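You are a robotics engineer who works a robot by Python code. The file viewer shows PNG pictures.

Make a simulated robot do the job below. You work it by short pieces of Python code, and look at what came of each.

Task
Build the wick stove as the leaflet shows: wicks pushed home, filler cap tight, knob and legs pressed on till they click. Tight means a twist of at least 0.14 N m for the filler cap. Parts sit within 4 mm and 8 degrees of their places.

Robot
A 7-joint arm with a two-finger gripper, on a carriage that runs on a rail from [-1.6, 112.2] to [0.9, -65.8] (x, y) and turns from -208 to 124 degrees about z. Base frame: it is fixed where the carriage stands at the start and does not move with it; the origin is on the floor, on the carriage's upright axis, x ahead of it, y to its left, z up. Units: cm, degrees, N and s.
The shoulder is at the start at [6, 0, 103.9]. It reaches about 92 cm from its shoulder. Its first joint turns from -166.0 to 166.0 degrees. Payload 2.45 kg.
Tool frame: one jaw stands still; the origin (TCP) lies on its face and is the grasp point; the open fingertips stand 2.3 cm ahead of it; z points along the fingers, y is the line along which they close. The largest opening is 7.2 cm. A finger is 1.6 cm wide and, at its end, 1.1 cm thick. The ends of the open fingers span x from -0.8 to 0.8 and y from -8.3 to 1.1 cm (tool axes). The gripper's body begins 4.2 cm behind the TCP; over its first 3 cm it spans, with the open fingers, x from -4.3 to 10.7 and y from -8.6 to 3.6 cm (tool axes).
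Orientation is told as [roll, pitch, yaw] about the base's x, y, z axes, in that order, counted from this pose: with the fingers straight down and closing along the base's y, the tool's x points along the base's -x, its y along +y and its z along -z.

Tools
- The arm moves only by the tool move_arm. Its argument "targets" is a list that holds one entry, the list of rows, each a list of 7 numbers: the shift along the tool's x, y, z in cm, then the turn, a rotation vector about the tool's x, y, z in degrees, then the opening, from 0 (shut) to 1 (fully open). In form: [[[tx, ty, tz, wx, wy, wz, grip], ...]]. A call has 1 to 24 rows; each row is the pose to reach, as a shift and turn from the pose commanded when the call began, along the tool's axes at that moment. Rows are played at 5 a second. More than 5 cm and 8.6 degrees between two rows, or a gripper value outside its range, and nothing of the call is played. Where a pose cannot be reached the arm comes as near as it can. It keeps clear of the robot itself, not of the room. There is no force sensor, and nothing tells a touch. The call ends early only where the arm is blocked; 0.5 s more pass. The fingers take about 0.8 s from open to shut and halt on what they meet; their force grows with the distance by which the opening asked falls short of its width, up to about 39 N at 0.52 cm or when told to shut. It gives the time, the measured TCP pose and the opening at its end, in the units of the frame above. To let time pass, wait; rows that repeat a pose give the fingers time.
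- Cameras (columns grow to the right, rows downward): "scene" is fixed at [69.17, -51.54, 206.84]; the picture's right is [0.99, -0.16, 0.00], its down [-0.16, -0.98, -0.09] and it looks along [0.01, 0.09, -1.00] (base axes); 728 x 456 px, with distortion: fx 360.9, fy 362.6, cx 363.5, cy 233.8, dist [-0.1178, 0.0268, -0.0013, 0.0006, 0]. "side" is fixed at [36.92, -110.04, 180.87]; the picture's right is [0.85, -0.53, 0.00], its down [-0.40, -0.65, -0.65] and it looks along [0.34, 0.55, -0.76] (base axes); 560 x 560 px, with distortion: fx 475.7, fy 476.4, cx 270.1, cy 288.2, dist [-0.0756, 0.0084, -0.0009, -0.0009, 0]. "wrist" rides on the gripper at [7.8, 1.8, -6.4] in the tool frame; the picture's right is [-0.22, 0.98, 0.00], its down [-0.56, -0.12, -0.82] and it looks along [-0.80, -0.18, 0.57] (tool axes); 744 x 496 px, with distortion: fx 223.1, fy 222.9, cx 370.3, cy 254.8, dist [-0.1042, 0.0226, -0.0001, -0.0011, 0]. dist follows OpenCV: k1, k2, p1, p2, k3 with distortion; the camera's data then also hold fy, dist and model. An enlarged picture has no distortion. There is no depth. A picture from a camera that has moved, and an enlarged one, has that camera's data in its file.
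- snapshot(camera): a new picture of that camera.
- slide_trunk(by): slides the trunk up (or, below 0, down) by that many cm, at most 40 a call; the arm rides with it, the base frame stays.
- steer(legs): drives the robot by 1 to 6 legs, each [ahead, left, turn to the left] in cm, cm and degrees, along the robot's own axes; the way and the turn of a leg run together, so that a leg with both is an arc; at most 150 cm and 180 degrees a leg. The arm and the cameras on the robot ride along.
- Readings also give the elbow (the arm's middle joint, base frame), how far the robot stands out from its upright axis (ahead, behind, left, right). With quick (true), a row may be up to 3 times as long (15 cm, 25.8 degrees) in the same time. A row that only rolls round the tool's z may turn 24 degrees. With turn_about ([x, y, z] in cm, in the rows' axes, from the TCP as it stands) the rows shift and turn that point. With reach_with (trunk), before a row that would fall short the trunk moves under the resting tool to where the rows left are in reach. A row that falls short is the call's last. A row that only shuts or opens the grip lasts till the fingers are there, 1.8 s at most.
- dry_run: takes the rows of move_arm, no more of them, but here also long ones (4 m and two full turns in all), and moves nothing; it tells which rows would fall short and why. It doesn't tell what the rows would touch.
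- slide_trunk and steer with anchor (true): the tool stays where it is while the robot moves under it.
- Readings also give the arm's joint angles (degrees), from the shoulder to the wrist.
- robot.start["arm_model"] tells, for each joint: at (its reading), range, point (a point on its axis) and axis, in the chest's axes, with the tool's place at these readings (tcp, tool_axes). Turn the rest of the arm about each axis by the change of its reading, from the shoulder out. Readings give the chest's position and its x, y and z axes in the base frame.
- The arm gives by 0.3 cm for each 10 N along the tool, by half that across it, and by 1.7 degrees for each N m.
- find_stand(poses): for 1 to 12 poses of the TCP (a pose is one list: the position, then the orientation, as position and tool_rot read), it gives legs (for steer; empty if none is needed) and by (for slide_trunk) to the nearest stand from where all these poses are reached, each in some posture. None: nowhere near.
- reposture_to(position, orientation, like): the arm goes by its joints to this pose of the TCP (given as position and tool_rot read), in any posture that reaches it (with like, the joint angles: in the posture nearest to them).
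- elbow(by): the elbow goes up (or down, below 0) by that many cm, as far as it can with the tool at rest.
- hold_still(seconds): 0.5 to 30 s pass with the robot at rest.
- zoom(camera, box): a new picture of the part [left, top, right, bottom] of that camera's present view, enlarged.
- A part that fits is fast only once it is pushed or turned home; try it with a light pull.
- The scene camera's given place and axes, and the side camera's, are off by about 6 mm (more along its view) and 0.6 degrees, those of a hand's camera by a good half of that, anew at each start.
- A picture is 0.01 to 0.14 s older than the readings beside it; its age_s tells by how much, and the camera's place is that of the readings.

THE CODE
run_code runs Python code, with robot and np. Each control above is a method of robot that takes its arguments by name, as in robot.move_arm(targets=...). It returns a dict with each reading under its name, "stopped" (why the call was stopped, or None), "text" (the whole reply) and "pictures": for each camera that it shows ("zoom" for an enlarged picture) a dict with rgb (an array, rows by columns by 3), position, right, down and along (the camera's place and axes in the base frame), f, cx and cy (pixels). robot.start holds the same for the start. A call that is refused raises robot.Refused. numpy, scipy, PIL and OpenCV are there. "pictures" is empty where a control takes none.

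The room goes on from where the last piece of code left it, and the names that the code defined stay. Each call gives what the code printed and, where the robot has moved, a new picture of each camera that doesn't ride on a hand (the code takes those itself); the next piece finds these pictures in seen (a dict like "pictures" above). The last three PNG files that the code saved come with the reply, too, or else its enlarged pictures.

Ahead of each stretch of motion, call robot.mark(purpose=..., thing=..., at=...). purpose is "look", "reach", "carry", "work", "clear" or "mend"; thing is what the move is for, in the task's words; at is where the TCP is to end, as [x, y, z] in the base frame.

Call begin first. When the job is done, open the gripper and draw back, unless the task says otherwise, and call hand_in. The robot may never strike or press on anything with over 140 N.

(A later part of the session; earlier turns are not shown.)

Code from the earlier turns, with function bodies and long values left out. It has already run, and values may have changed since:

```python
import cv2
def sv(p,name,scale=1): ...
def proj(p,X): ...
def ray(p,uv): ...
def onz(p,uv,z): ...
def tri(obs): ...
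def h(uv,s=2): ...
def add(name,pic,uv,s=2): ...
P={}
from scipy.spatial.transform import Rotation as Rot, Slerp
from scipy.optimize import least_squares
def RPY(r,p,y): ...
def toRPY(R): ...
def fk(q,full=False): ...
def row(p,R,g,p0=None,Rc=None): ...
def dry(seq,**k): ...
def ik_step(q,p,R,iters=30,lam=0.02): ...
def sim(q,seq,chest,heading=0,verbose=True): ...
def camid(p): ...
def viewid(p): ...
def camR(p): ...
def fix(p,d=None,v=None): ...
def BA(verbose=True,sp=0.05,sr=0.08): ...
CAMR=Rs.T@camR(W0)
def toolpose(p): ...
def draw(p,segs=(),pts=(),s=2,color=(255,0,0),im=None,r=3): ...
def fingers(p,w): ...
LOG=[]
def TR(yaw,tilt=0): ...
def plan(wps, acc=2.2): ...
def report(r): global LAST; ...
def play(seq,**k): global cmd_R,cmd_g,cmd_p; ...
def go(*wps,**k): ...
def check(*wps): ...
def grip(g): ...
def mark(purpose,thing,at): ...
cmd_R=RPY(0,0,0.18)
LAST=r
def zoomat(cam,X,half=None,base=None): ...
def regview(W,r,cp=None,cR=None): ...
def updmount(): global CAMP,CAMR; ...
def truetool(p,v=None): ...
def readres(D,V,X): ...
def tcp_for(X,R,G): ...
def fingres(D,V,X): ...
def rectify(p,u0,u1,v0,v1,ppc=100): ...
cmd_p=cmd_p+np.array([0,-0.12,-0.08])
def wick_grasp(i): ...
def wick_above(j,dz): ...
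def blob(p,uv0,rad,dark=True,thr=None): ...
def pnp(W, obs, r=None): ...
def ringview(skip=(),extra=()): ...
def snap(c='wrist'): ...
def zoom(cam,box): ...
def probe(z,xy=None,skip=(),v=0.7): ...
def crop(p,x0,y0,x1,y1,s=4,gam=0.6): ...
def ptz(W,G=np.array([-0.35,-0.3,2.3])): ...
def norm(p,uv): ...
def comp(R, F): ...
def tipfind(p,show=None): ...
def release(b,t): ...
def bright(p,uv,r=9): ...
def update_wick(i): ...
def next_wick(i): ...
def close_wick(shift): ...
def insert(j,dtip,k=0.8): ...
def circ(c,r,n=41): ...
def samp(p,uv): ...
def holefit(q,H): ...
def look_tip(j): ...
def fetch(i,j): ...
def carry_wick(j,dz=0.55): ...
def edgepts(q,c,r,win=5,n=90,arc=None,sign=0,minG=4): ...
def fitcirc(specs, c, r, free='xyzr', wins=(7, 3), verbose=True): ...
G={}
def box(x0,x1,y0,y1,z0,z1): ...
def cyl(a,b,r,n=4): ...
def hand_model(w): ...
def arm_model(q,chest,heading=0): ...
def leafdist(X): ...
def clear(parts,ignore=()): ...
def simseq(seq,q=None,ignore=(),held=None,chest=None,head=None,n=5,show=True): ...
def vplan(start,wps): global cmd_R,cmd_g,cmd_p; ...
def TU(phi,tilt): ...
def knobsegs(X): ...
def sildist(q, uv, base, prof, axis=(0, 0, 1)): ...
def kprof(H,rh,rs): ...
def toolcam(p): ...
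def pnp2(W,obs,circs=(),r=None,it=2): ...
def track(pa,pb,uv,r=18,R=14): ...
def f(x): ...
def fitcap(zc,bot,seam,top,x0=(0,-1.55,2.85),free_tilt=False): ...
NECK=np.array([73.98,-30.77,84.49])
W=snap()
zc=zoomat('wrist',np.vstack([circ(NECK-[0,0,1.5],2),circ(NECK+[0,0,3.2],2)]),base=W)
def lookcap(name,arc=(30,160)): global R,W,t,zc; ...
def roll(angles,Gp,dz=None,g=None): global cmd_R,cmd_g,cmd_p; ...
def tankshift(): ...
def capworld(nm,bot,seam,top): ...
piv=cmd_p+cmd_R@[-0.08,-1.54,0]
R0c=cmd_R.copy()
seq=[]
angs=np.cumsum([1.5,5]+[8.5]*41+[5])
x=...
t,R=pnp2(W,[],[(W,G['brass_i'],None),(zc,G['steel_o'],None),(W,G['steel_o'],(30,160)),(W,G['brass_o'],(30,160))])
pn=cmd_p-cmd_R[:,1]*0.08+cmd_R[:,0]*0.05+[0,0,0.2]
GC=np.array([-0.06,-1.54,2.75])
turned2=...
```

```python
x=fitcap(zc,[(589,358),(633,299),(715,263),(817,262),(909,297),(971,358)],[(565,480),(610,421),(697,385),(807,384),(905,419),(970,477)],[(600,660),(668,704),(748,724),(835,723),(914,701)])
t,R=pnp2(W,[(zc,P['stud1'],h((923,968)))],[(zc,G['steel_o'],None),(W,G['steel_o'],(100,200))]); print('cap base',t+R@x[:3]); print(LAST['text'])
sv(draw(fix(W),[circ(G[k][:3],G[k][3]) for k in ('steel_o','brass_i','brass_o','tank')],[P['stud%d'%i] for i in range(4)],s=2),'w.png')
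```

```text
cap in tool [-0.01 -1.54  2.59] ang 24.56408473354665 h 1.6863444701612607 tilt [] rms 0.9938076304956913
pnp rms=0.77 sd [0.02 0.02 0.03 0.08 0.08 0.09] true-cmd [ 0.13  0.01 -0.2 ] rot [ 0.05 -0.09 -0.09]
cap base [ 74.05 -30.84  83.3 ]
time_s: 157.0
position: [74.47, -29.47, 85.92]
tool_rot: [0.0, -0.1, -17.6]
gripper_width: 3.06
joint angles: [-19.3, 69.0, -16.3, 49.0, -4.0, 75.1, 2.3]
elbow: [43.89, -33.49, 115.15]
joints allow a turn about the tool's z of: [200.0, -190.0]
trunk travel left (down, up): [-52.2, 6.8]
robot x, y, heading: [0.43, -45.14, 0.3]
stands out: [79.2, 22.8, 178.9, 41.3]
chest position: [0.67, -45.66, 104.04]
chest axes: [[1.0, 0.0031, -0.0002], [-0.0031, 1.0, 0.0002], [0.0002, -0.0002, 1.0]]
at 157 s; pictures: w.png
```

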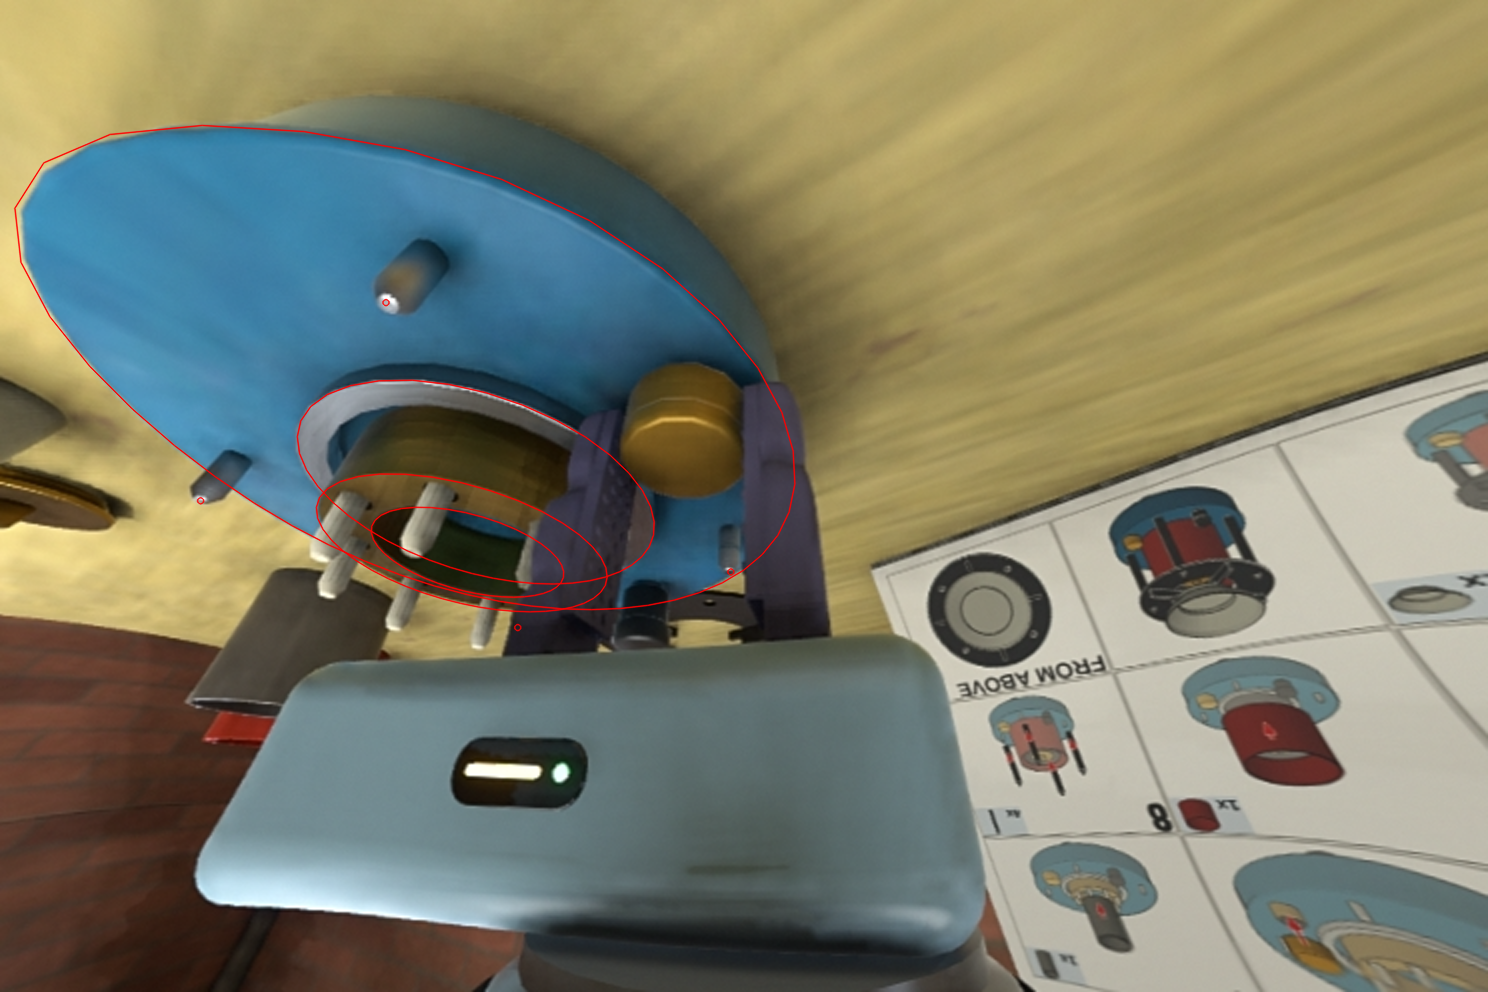

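```python
GC=np.array([-0.01,-1.54,2.6])
for i in range(9):
    a=np.cumsum([8.5]*2)
    r=roll(a,[GC[0],GC[1],0],dz=a/360*0.3); turned2+=a[-1]
    lag=LOG[-1][4][2]; ts=tankshift(); print(turned2,'lag %.2f'%lag,'tank px',np.round(ts,1).ravel())
    if lag>0.35 or r['gripper_width']>3.09 or max(np.linalg.norm(a_) for a_ in ts)>3 or r['joint angles'][6]>145: break
lookcap('w23'); sv(draw(fix(zc),[circ(G['steel_o'][:3],G['steel_o'][3])],[P['stud0'],P['stud1']],s=2),'zc.png')
```

```text
t=157.7 cmd=[ 74.79 -29.57  86.08] err=[ 0.11 -0.02 -0.15] rot_err=[ 0.08 -0.06 -0.1 ] w=3.06 q=[-20.  70. -20.  47.  -1.  77.  17.] stop=None
187.0 lag -0.10 tank px [ 0.2  0.2 -0.4 -0.3]
t=158.5 cmd=[ 75.12 -29.88  86.07] err=[ 0.16 -0.04 -0.07] rot_err=[ 0.06 -0.08 -0.3 ] w=3.06 q=[-22.  71. -26.  46.   4.  79.  31.] stop=None
204.0 lag -0.30 tank px [ 0.2  0.2 -0.4 -0.2]
t=159.2 cmd=[ 75.35 -30.27  86.05] err=[ 0.2   0.06 -0.14] rot_err=[-0.15 -0.17  0.  ] w=3.06 q=[-22.  72. -29.  45.   7.  80.  46.] stop=None
221.0 lag 0.00 tank px [ 0.1  0.2 -0.4 -0.2]
t=159.9 cmd=[ 75.46 -30.72  86.04] err=[ 0.1   0.02 -0.15] rot_err=[-0.28 -0.22  0.  ] w=3.01 q=[-23.  73. -32.  45.  10.  81.  61.] stop=None
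238.0 lag 0.00 tank px [-0.3 -0.4 -0.4 -0.3]
t=160.7 cmd=[ 75.43 -31.17  86.02] err=[-0.03  0.02 -0.09] rot_err=[-0.22 -0.05  0.  ] w=3.01 q=[-24.  73. -36.  46.  13.  82.  76.] stop=None
255.0 lag 0.00 tank px [-0.3 -0.4 -0.4 -0.3]
t=161.4 cmd=[ 75.27 -31.6   86.01] err=[-0.03  0.15  0.02] rot_err=[-0.15 -0.26  0.  ] w=3.01 q=[-25.  73. -39.  48.  17.  82.  91.] stop=None
272.0 lag 0.00 tank px [-0.3 -0.4 -0.4 -0.3]
t=162.1 cmd=[ 74.99 -31.96  86.  ] err=[ 0.02 -0.    0.  ] rot_err=[-0.14 -0.14  0.1 ] w=3.01 q=[-26.  74. -42.  49.  20.  82. 106.] stop=None
289.0 lag 0.10 tank px [-0.3 -0.4 -0.4 -0.3]
t=162.9 cmd=[ 74.62 -32.22  85.98] err=[-0.06  0.18 -0.11] rot_err=[-0.31 -0.27  0.1 ] w=3.01 q=[-27.  74. -46.  51.  23.  82. 121.] stop=None
306.0 lag 0.10 tank px [-0.4 -0.4 -0.4 -0.2]
t=163.6 cmd=[ 74.19 -32.36  85.97] err=[ 0.1   0.16 -0.14] rot_err=[-0.31  0.05 -0.3 ] w=3.01 q=[-29.  74. -50.  53.  26.  84. 136.] stop=None
323.0 lag -0.30 tank px [-0.6 -0.7 -0.4 -0.3]
at 164 s; pictures: scene, side, zc.png
```

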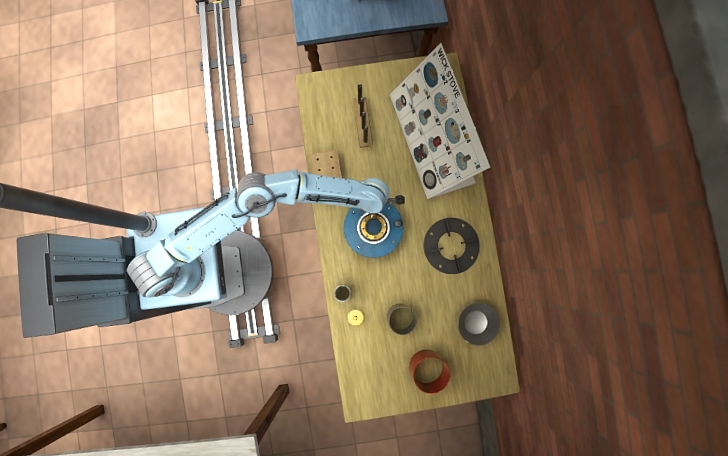

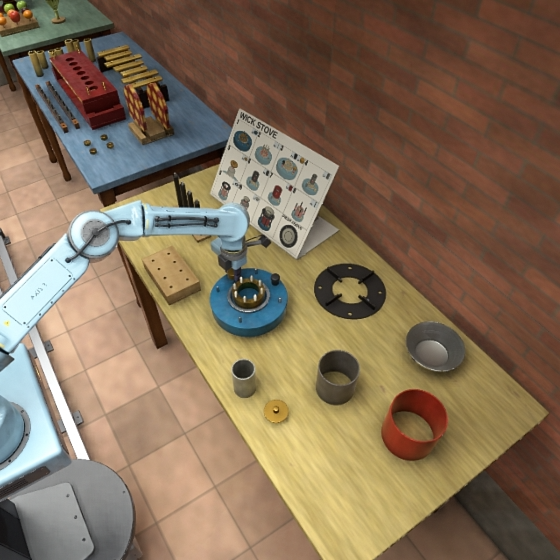

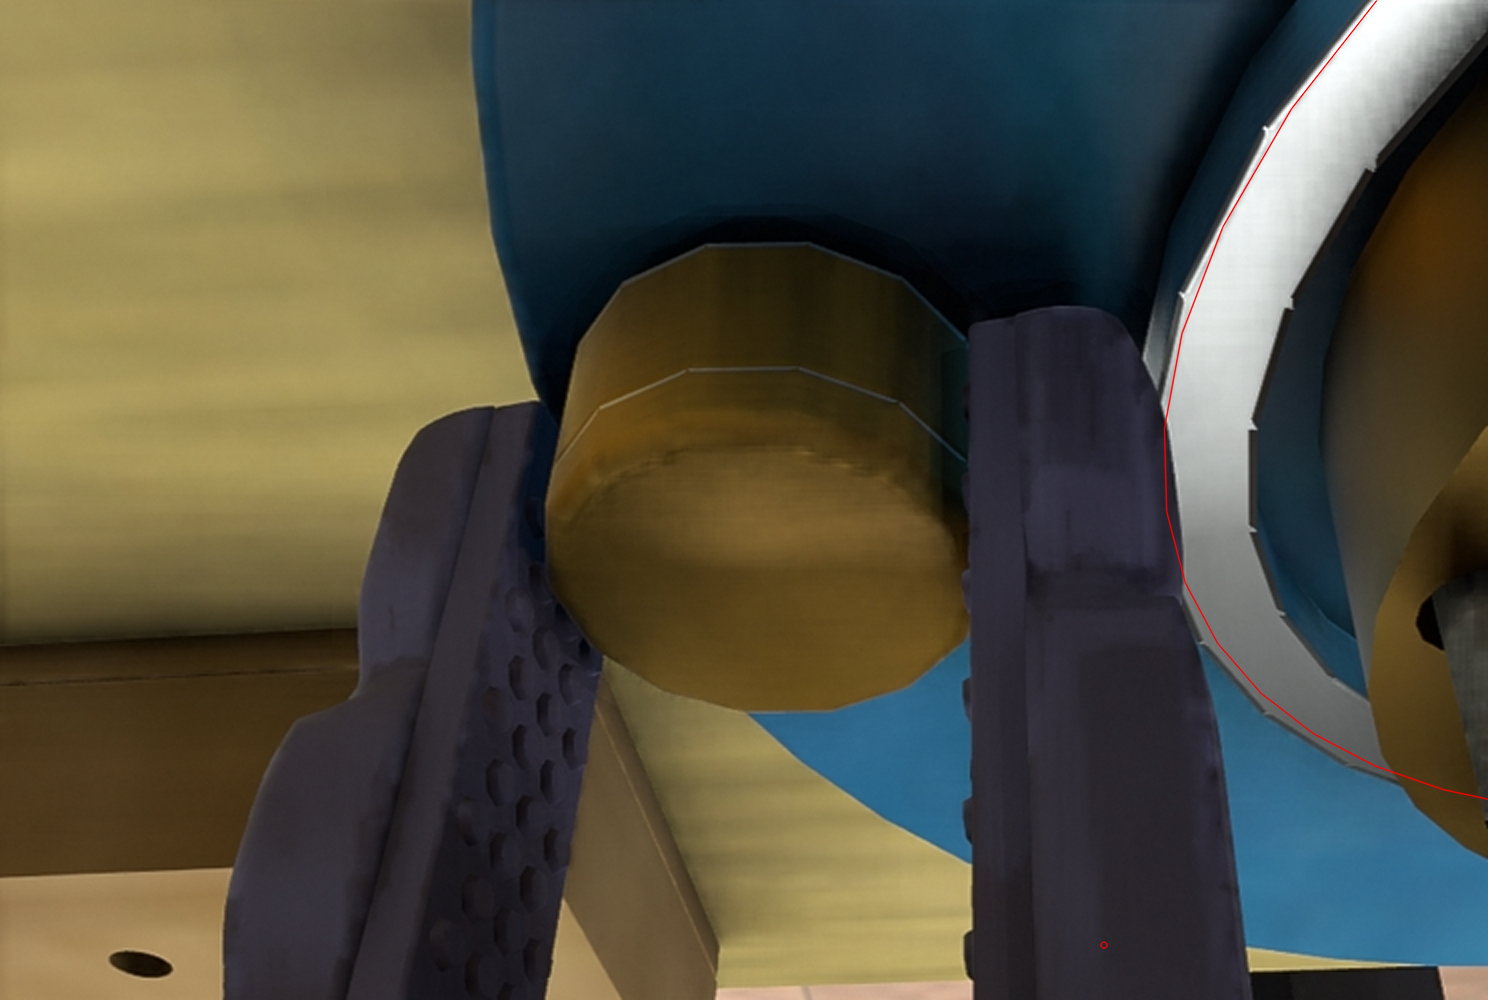

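```python
bot=[(578,346),(623,284),(707,244),(810,242),(903,277),(966,340)]; seam=[(555,470),(601,408),(688,370),(799,367),(899,402),(966,463)]; top=[(592,652),(660,693),(745,712),(835,710),(915,685)]
x=fitcap(zc,bot,seam,top); fitcap(zc,bot,seam,top,free_tilt=True)
t,R=pnp2(W,[],[(W,G['brass_i'],None),(zc,G['steel_o'],None),(W,G['steel_o'],(30,160)),(W,G['brass_o'],(30,160))]); print('cap base',t+R@x[:3]); print(LAST['text'])
for l in LOG[-26:]: print(l[0],np.round(toRPY(l[2])[2],1),round(l[1][2]+l[3][2],2),np.round(l[3],2),np.round(l[4],2),l[5])
sv(draw(fix(W),[circ(G[k][:3],G[k][3]) for k in ('steel_o','brass_i','brass_o','tank')],[P['stud%d'%i] for i in range(4)],s=2),'w.png')
zs=zoom('side',[215,255,255,295]); sv(zs,'zs.png',1.5)
```

```text
cap in tool [ 0.01 -1.53  2.56] ang 23.82575996777004 h 1.6609617189150807 tilt [] rms 1.0749304751748998
cap in tool [ 0.02 -1.54  2.59] ang 24.03815712140168 h 1.7052362084424963 tilt [0.07 1.42] rms 0.7999306767256357
pnp rms=1.69 sd [0.02 0.02 0.02 0.09 0.08 0.08] true-cmd [ 0.14  0.1  -0.01] rot [-0.28 -0.07 -0.23]
cap base [ 74.09 -30.77  83.39]
time_s: 163.6
position: [74.29, -32.2, 85.83]
tool_rot: [0.3, -0.1, -170.8]
gripper_width: 3.01
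joint angles: [-28.6, 74.3, -49.5, 52.7, 26.5, 83.6, 135.6]
elbow: [42.71, -28.78, 112.72]
joints allow a turn about the tool's z of: [50.0, -350.0]
trunk travel left (down, up): [-52.2, 6.8]
robot x, y, heading: [0.43, -45.14, 0.3]
stands out: [84.5, 22.8, 178.9, 41.3]
chest position: [0.66, -45.59, 104.01]
chest axes: [[1.0, 0.0031, 0.0001], [-0.0031, 1.0, 0.0001], [-0.0001, -0.0001, 1.0]]
133.1 -40.5 86.37 [0.14 0.04 0.38] [-0.46 -0.39  0.3 ] 3.0
135.3 -109.5 86.26 [ 0.14 -0.04  0.27] [-0.32  0.    0.4 ] 3.0
136.0 -125.5 86.26 [0.07 0.1  0.27] [-0.22  0.03  0.2 ] 3.0
136.7 -141.5 86.12 [0.12 0.06 0.13] [-0.08 -0.06  0.2 ] 3.0
137.4 -157.5 86.25 [0.15 0.01 0.26] [-0.13  0.05  0.4 ] 3.0
138.1 -173.5 86.26 [0.06 0.04 0.27] [-0.11  0.09  0.2 ] 3.0
138.9 169.5 86.21 [0.06 0.06 0.22] [-0.21 -0.06 -0.  ] 3.0
139.6 152.5 86.22 [0.1  0.17 0.23] [-0.05 -0.09  0.1 ] 3.0
140.8 152.5 86.12 [ 0.04  0.1  -0.02] [-0.13 -0.04 -0.  ] 3.93
146.1 -14.0 86.07 [ 0.12  0.23 -0.07] [0.02 0.1  0.1 ] 3.93
150.6 152.5 85.98 [ 0.17  0.15 -0.01] [-0.36 -0.26  0.2 ] 3.93
151.3 152.5 85.95 [-0.06  0.2  -0.24] [-0.4  -0.13  0.2 ] 3.05
153.3 84.5 86.09 [ 0.11  0.22 -0.06] [ 0.03  0.3  -0.1 ] 3.02
154.2 59.0 85.95 [ 0.06  0.15 -0.19] [ 0.1   0.17 -0.1 ] 3.02
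155.1 33.5 85.95 [ 0.17  0.16 -0.17] [ 0.06 -0.08 -0.1 ] 3.02
156.1 8.0 85.96 [ 0.14 -0.01 -0.15] [ 0.11 -0.09 -0.1 ] 3.02
157.0 -17.5 85.92 [ 0.09 -0.09 -0.18] [-0.03 -0.1  -0.1 ] 3.06
157.7 -34.5 85.93 [ 0.11 -0.02 -0.15] [ 0.08 -0.06 -0.1 ] 3.06
158.5 -51.5 86.0 [ 0.16 -0.04 -0.07] [ 0.06 -0.08 -0.3 ] 3.06
159.2 -68.5 85.91 [ 0.2   0.06 -0.14] [-0.15 -0.17  0.  ] 3.06
159.9 -85.5 85.89 [ 0.1   0.02 -0.15] [-0.28 -0.22  0.  ] 3.01
160.7 -102.5 85.93 [-0.03  0.02 -0.09] [-0.22 -0.05  0.  ] 3.01
161.4 -119.5 86.03 [-0.03  0.15  0.02] [-0.15 -0.26  0.  ] 3.01
162.1 -136.5 86.0 [ 0.02 -0.    0.  ] [-0.14 -0.14  0.1 ] 3.01
162.9 -153.5 85.87 [-0.06  0.18 -0.11] [-0.31 -0.27  0.1 ] 3.01
163.6 -170.5 85.83 [ 0.1   0.16 -0.14] [-0.31  0.05 -0.3 ] 3.01
at 164 s; pictures: w.png, zs.png
```

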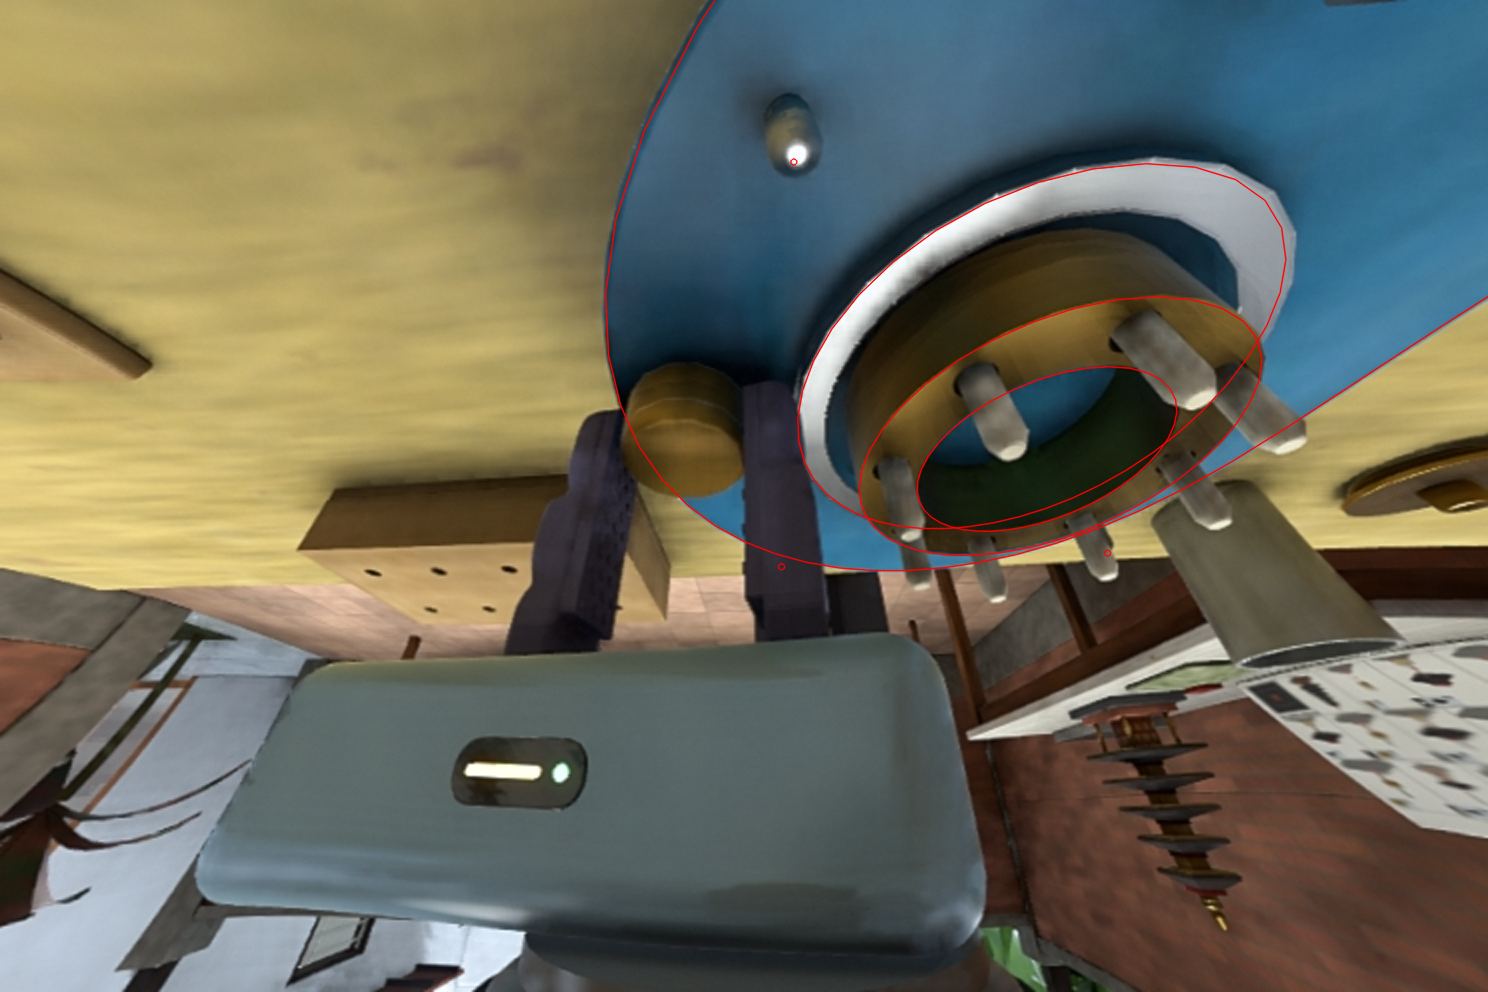

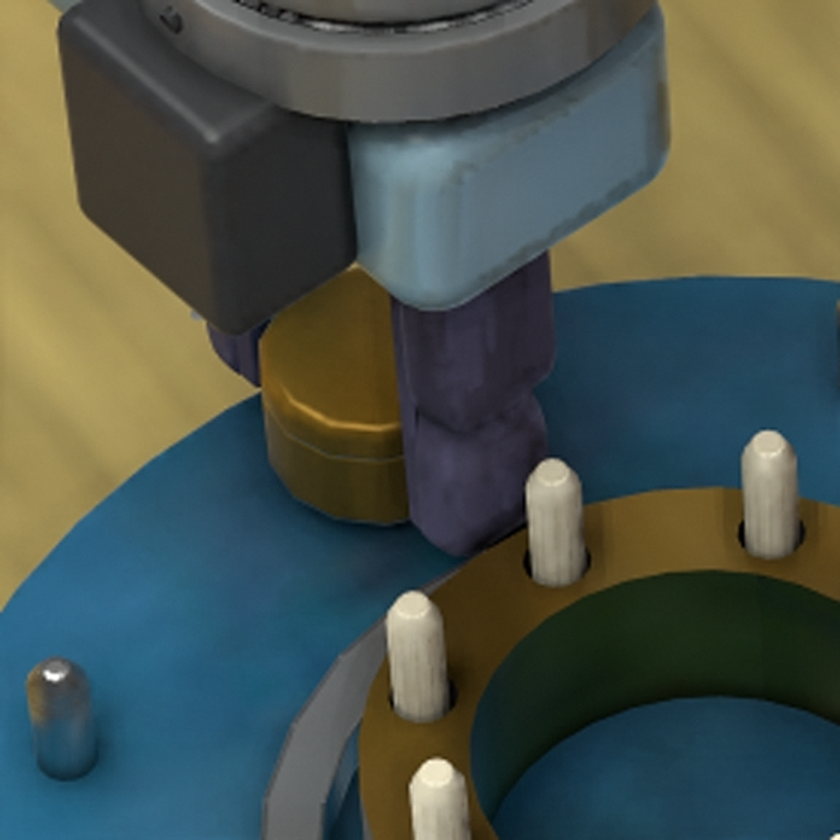

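```python
GC=np.array([0.0,-1.54,2.56])
for i in range(2):
    a=np.cumsum([8.5]*2)
    r=roll(a,[GC[0],GC[1],0]); turned2+=a[-1]
    lag=LOG[-1][4][2]; ts=tankshift(); print(turned2,'lag %.2f'%lag,'tank px',np.round(ts,1).ravel())
    if lag>0.5 or r['gripper_width']>3.09 or max(np.linalg.norm(a_) for a_ in ts)>3: break
lookcap('w24'); sv(zc,'zc.png',2)
t,R=pnp2(W,[],[(W,G['brass_i'],None),(zc,G['steel_o'],None),(W,G['steel_o'],(30,160)),(W,G['brass_o'],(30,160))]); print('cap base',t+R@GC); print(LAST['text'])
sv(draw(fix(W),[circ(G[k][:3],G[k][3]) for k in ('steel_o','brass_i','brass_o','tank')],[P['stud%d'%i] for i in range(4)],s=2),'w.png')
```

```text
t=164.3 cmd=[ 73.73 -32.37  85.97] err=[ 0.05  0.11 -0.02] rot_err=[-0.2   0.03  0.  ] w=3.01 q=[-31.  75. -55.  55.  31.  85. 149.] stop=None
340.0 lag 0.00 tank px [-0.6 -0.7 -0.4 -0.3]
t=165.1 cmd=[ 73.3  -32.25  85.97] err=[ 0.08  0.2  -0.1 ] rot_err=[-0.27  0.12 -0.1 ] w=3.01 q=[-32.  76. -58.  56.  34.  86. 164.] stop=None
357.0 lag -0.10 tank px [-0.6 -0.7 -0.4 -0.3]
pnp rms=1.33 sd [0.01 0.02 0.02 0.08 0.08 0.09] true-cmd [ 0.1   0.08 -0.01] rot [-0.26  0.06 -0.03]
cap base [ 74.03 -30.78  83.4 ]
time_s: 165.1
position: [73.38, -32.05, 85.87]
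tool_rot: [0.3, 0.0, 155.4]
gripper_width: 3.01
joint angles: [-32.3, 76.0, -58.0, 56.5, 34.0, 86.5, 164.1]
elbow: [41.94, -26.87, 111.75]
joints allow a turn about the tool's z of: [20.0, -360.0]
trunk travel left (down, up): [-52.2, 6.8]
robot x, y, heading: [0.43, -45.14, 0.3]
stands out: [81.9, 22.8, 178.9, 41.3]
chest position: [0.67, -45.74, 103.95]
chest axes: [[1.0, 0.003, -0.0004], [-0.003, 1.0, 0.0001], [0.0004, -0.0001, 1.0]]
code15:12: RuntimeWarning: invalid value encountered in cast
  cv2.polylines(im,[np.round(uv*16).astype(np.int32)],False,color,1,cv2.LINE_AA,4)
Traceback (most recent call last):
  File "code94", line 9, in <module>
    sv(draw(fix(W),[circ(G[k][:3],G[k][3]) for k in ('steel_o','brass_i','brass_o','tank')],[P['stud%d'%i] for i in range(4)],s=2),'w.png')
       ~~~~^^^^^^^^^^^^^^^^^^^^^^^^^^^^^^^^^^^^^^^^^^^^^^^^^^^^^^^^^^^^^^^^^^^^^^^^^^^^^^^^^^^^^^^^^^^^^^^^^^^^^^^^^^^^^^^^^^^^^^^
  File "code15", line 15, in draw
    cv2.circle(im,tuple(int(v) for v in np.round(uv*16)),r*16,color,1,cv2.LINE_AA,4)
    ~~~~~~~~~~^^^^^^^^^^^^^^^^^^^^^^^^^^^^^^^^^^^^^^^^^^^^^^^^^^^^^^^^^^^^^^^^^^^^^^
cv2.error: OpenCV(4.12.0) :-1: error: (-5:Bad argument) in function 'circle'
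> Overload resolution failed:
>  - Can't parse 'center'. Sequence item with index 0 has a wrong type
>  - Can't parse 'center'. Sequence item with index 0 has a wrong type
at 165 s; pictures: scene, side, zc.png
```

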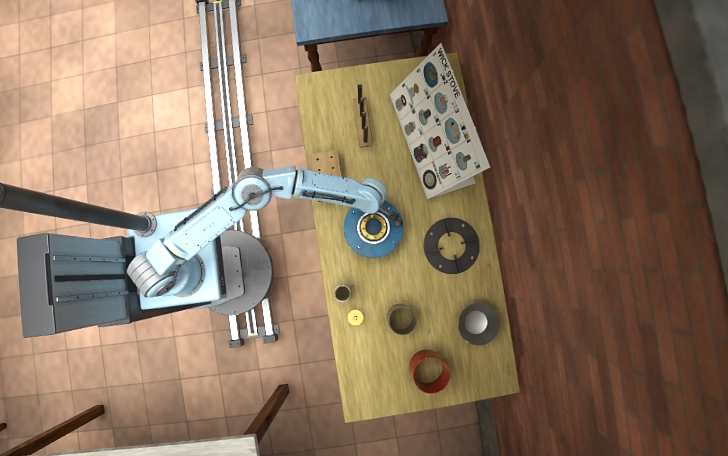

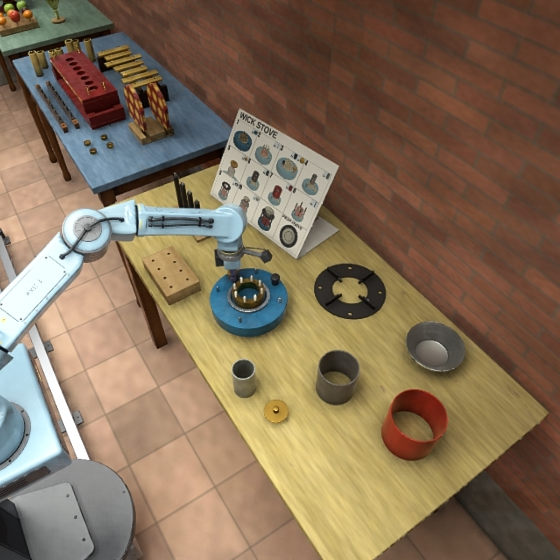

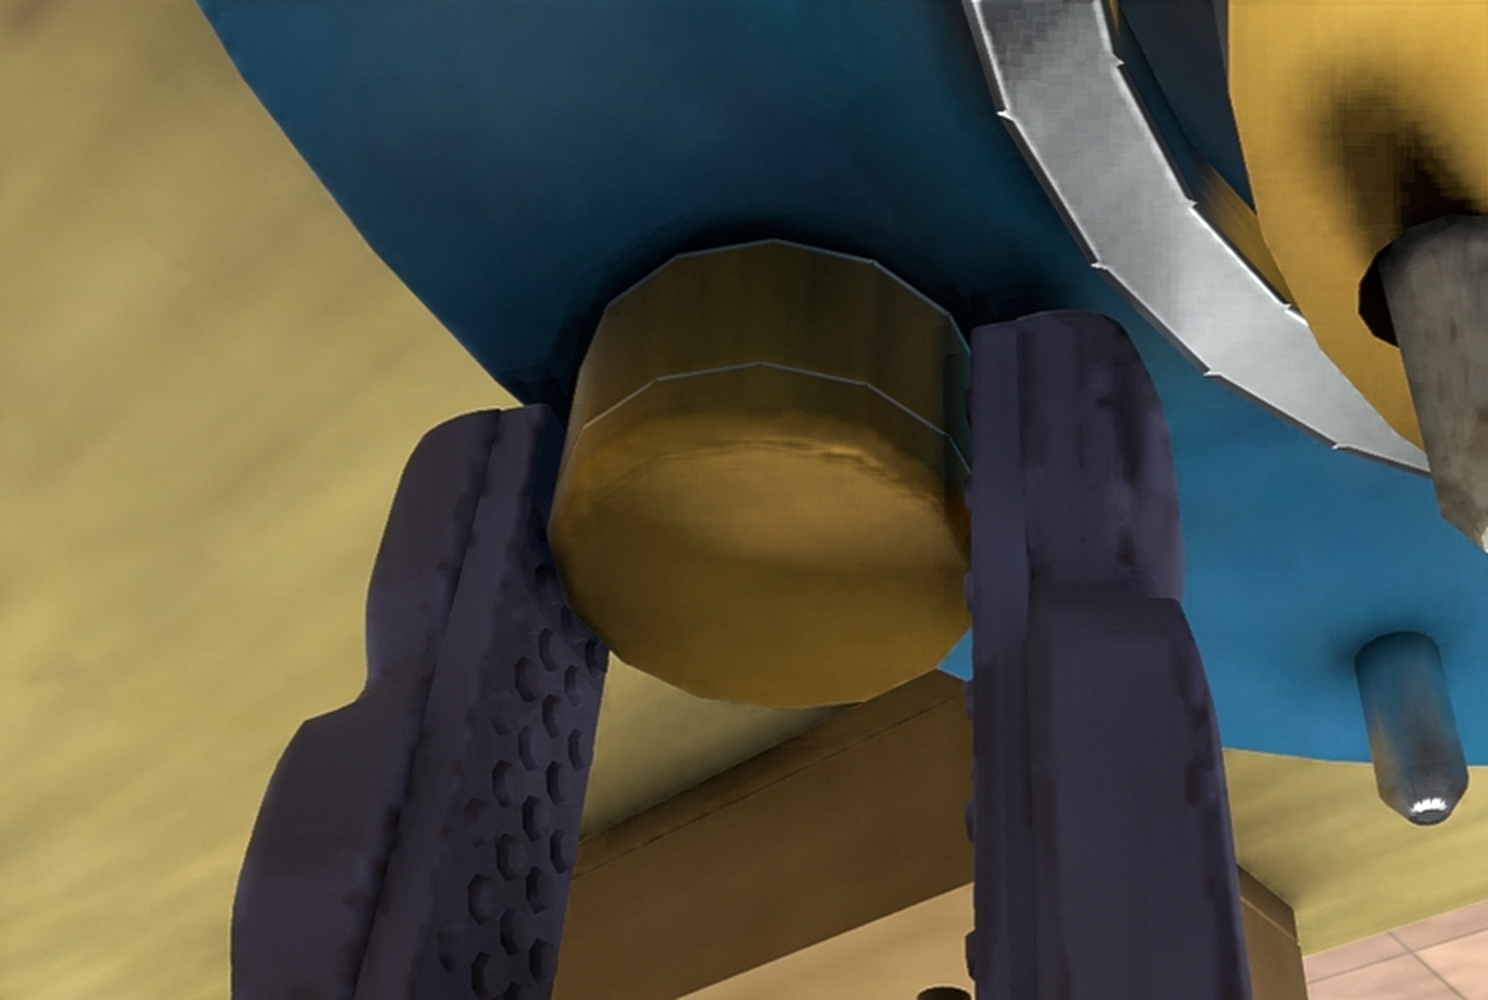

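```python
bot=[(606,307),(675,256),(773,240),(873,261),(948,315)]; seam=[(581,431),(656,380),(760,363),(868,384),(947,436)]; top=[(548,533),(567,600),(622,660),(698,697),(785,709),(870,701),(940,668)]
x=fitcap(zc,bot,seam,top); print(t+R@x[:3])
# absolute cap angle (clockwise, mod one flat) from hand turn and angle in the hand
step=360/14
for nm,hand,a in [('w16',0,24.88),('w17',200.5,24.61),('w18',269.5,24.53),('w19',333.5,24.15),('w20',367.5,24.11),('w21',367.5,24.76),('w22',537.5,24.56),('w23',690.5,23.83),('w24',724.5,np.degrees(x[3])%step)]:
    print(nm,hand,round(a,2),'abs mod flat',round((hand+a)%step,2))
```

```text
cap in tool [-0.01 -1.53  2.61] ang 14.03078521532803 h 1.6280794303641708 tilt [] rms 1.1145758180359715
[ 74.02 -30.78  83.34]
w16 0 24.88 abs mod flat 24.88
w17 200.5 24.61 abs mod flat 19.4
w18 269.5 24.53 abs mod flat 11.17
w19 333.5 24.15 abs mod flat 23.36
w20 367.5 24.11 abs mod flat 5.9
w21 367.5 24.76 abs mod flat 6.55
w22 537.5 24.56 abs mod flat 22.06
w23 690.5 23.83 abs mod flat 20.04
w24 724.5 14.03 abs mod flat 18.53
at 165 s; pictures: none, as the robot has not moved
```

```python
grip(0.0)
Wa=snap(); za=zoom('wrist',[560,200,684,283]); zca=zoomat('wrist',np.vstack([circ(NECK-[0,0,1.5],2.6),circ(NECK+[0,0,2],2.6)]),base=Wa)
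r=roll([6,11],[GC[0],GC[1],0]); print('tank px',np.round(tankshift(),1).ravel()); print(r['text'])
lookcap('w25'); 
sv(np.vstack([zca['rgb'],zc['rgb']]),'zc.png',1.5)
```

```text
t=165.6 cmd=[ 73.3  -32.25  85.97] err=[ 0.09  0.23 -0.1 ] rot_err=[-0.31  0.03 -0.2 ] w=2.95 q=[-32.  76. -58.  56.  34.  86. 164.] stop=None
t=166.5 cmd=[ 73.04 -32.1   85.97] err=[0.06 0.23 0.  ] rot_err=[-0.12 -0.16  0.4 ] w=2.91 q=[-34.  77. -62.  58.  37.  89. 172.] stop=None
tank px [-0.6 -0.7 -0.4 -0.2]
time_s: 166.5
position: [73.1, -31.87, 85.97]
tool_rot: [0.0, 0.2, 144.9]
gripper_width: 2.91
joint angles: [-33.9, 77.3, -62.3, 57.5, 37.3, 88.8, 172.4]
elbow: [41.81, -25.83, 111.12]
joints allow a turn about the tool's z of: [10.0, -360.0]
trunk travel left (down, up): [-52.2, 6.8]
robot x, y, heading: [0.43, -45.14, 0.3]
stands out: [80.4, 22.8, 178.9, 41.3]
chest position: [0.74, -45.63, 103.73]
chest axes: [[1.0, 0.0032, -0.0004], [-0.0032, 1.0, 0.0], [0.0004, 0.0, 1.0]]
at 166 s; pictures: scene, side, zc.png
```

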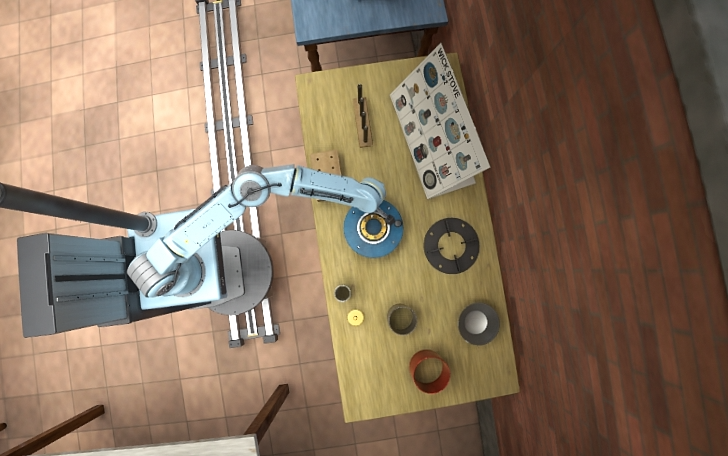

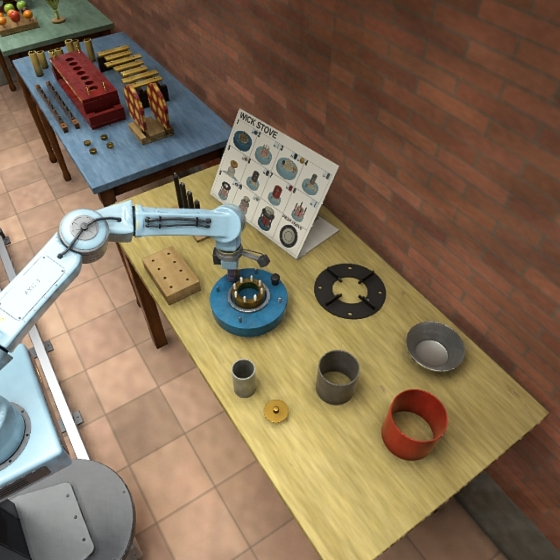

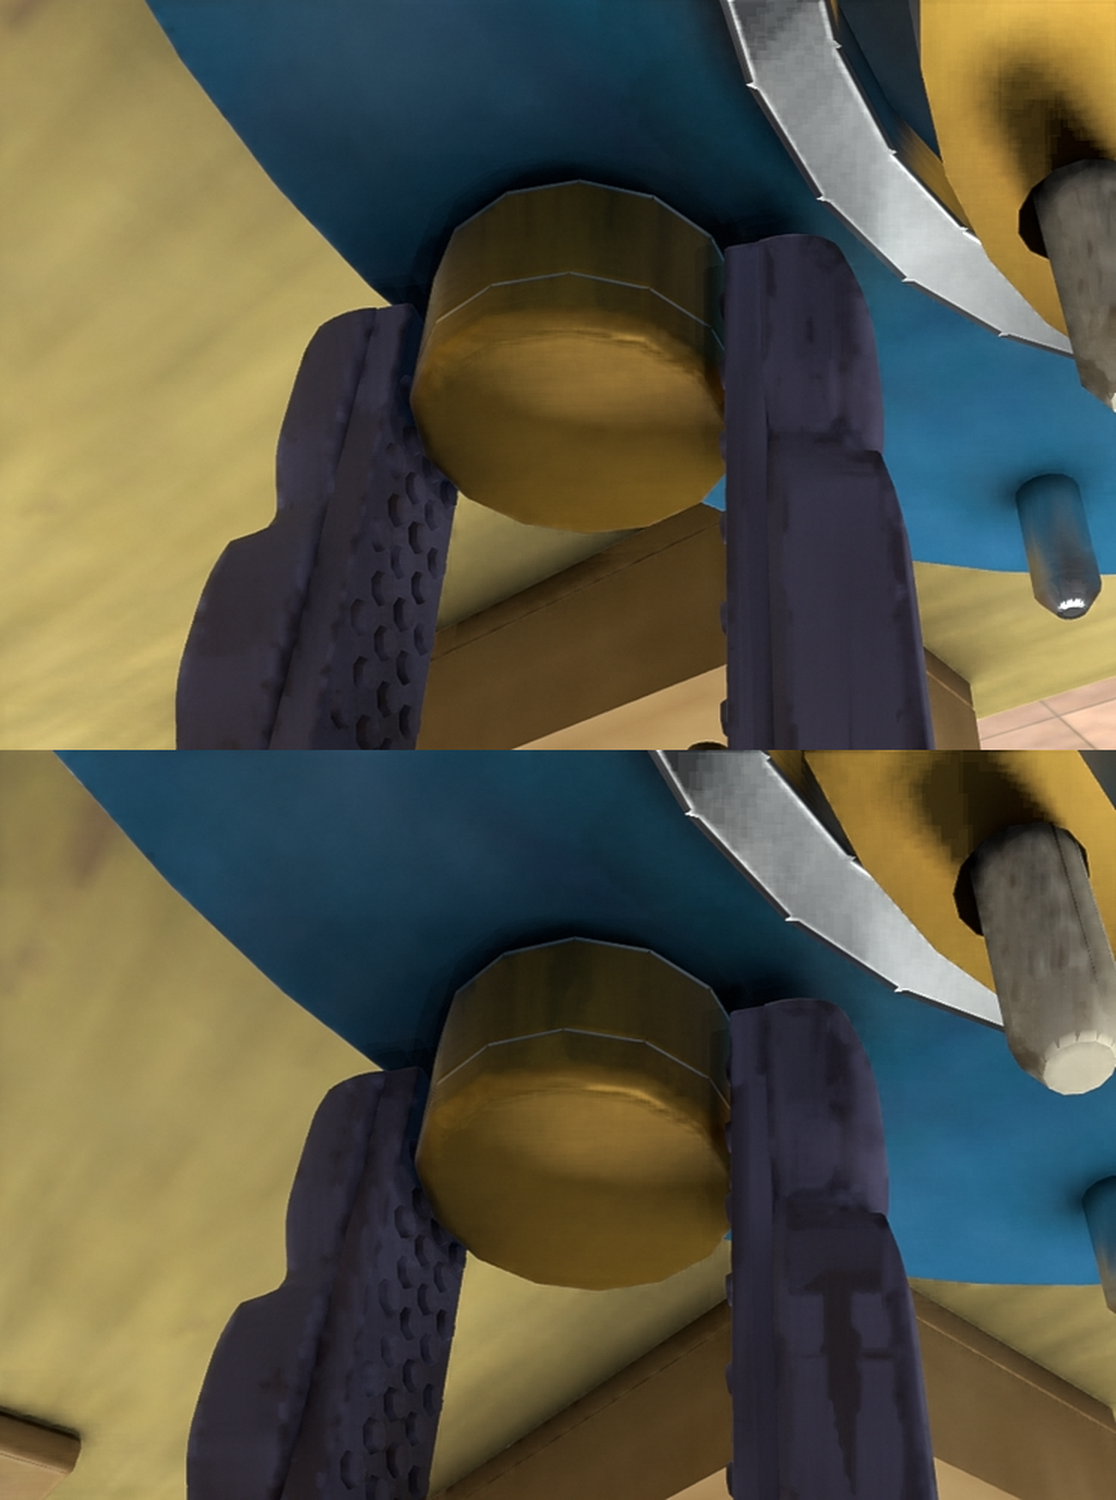

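```python
def hh(pts,dy): return [((u)*2/1.5,(v-dy)*2/1.5) for u,v in pts]
xa=fitcap(zca,hh([(455,230),(507,192),(580,181),(655,196),(711,237)],0),hh([(436,322),(492,285),(571,272),(651,288),(711,326)],0),hh([(411,400),(425,451),(467,495),(524,522),(589,531),(653,525),(705,501)],0))
xb=fitcap(zc,hh([(455,992),(504,951),(575,937),(651,950),(710,987)],750),hh([(438,1086),(489,1044),(564,1029),(645,1041),(710,1078)],750),hh([(415,1163),(434,1214),(480,1257),(538,1283),(604,1290),(666,1281),(716,1255)],750))
boxes=[[10,380,134,463],[600,300,724,383],[40,20,164,103],[560,380,684,463]]
Wa=snap(); A=[zoom('wrist',b) for b in boxes]
mark('clear','filler cap',cmd_p)
grip(0.52)
Wb=snap(); B=[zoom('wrist',b) for b in boxes]
sv(np.vstack([np.hstack([a['rgb'] for a in A[:2]]),np.hstack([a['rgb'] for a in A[2:]])]),'a.png')
sv(Wb,'w.png',1.5)
def toolrays(p,uv): return ray(toolcam(p),uv)
# tool-frame rays need each zoom's own direction: build from base picture
def zray(z,Wp,uv):
    d=ray(z,uv); M=np.stack([Wp['right'],Wp['down'],Wp['along']],1); return (d@M)@CAMR.T
ra=[];rb=[]
for a,b in zip(A,B):
    g=cv2.cvtColor(np.ascontiguousarray(a['rgb']),cv2.COLOR_RGB2GRAY); g2=cv2.cvtColor(np.ascontiguousarray(b['rgb']),cv2.COLOR_RGB2GRAY)
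    pts=cv2.goodFeaturesToTrack(g,15,0.1,30,blockSize=9)
    if pts is None: continue
    p2,st,err=cv2.calcOpticalFlowPyrLK(g,g2,pts,None,winSize=(41,41),maxLevel=3)
    d=(p2-pts)[st[:,0]==1,0]; print('shift px',np.median(d,0),len(d),'f',a['f'])
    ra.append(zray(a,Wa,pts[st[:,0]==1,0])); rb.append(zray(b,Wb,p2[st[:,0]==1,0]))
ra=np.vstack(ra); rb=np.vstack(rb)
s=least_squares(lambda v:(Rot.from_rotvec(np.radians(v)).apply(rb)-ra).ravel()*1000,np.zeros(3),loss='cauchy'); print('spring-back about tool axes (deg)',s.x)
```

```text
cap in tool [-0.01 -1.49  2.63] ang 13.933184663892575 h 1.6244537733631093 tilt [] rms 0.932859337514033
cap in tool [ 0.07 -1.48  2.62] ang 10.510995715021526 h 1.636284555876097 tilt [] rms 1.1853847788397238
t=167.6 cmd=[ 73.04 -32.1   85.97] err=[0.02 0.15 0.06] rot_err=[-0.14 -0.02 -0.3 ] w=3.74 q=[-34.  77. -62.  58.  37.  89. 173.] stop=None
shift px [26.21 -0.58] 13 f 1129.2
shift px [29.47 -4.72] 15 f 1168.6
shift px [ 7.82 -0.61] 12 f 1139.7
shift px [26.37 -1.22] 14 f 1136.2
spring-back about tool axes (deg) [ 0.01 -0.06  0.5 ]
at 168 s; pictures: scene, side, a.png, w.png
```

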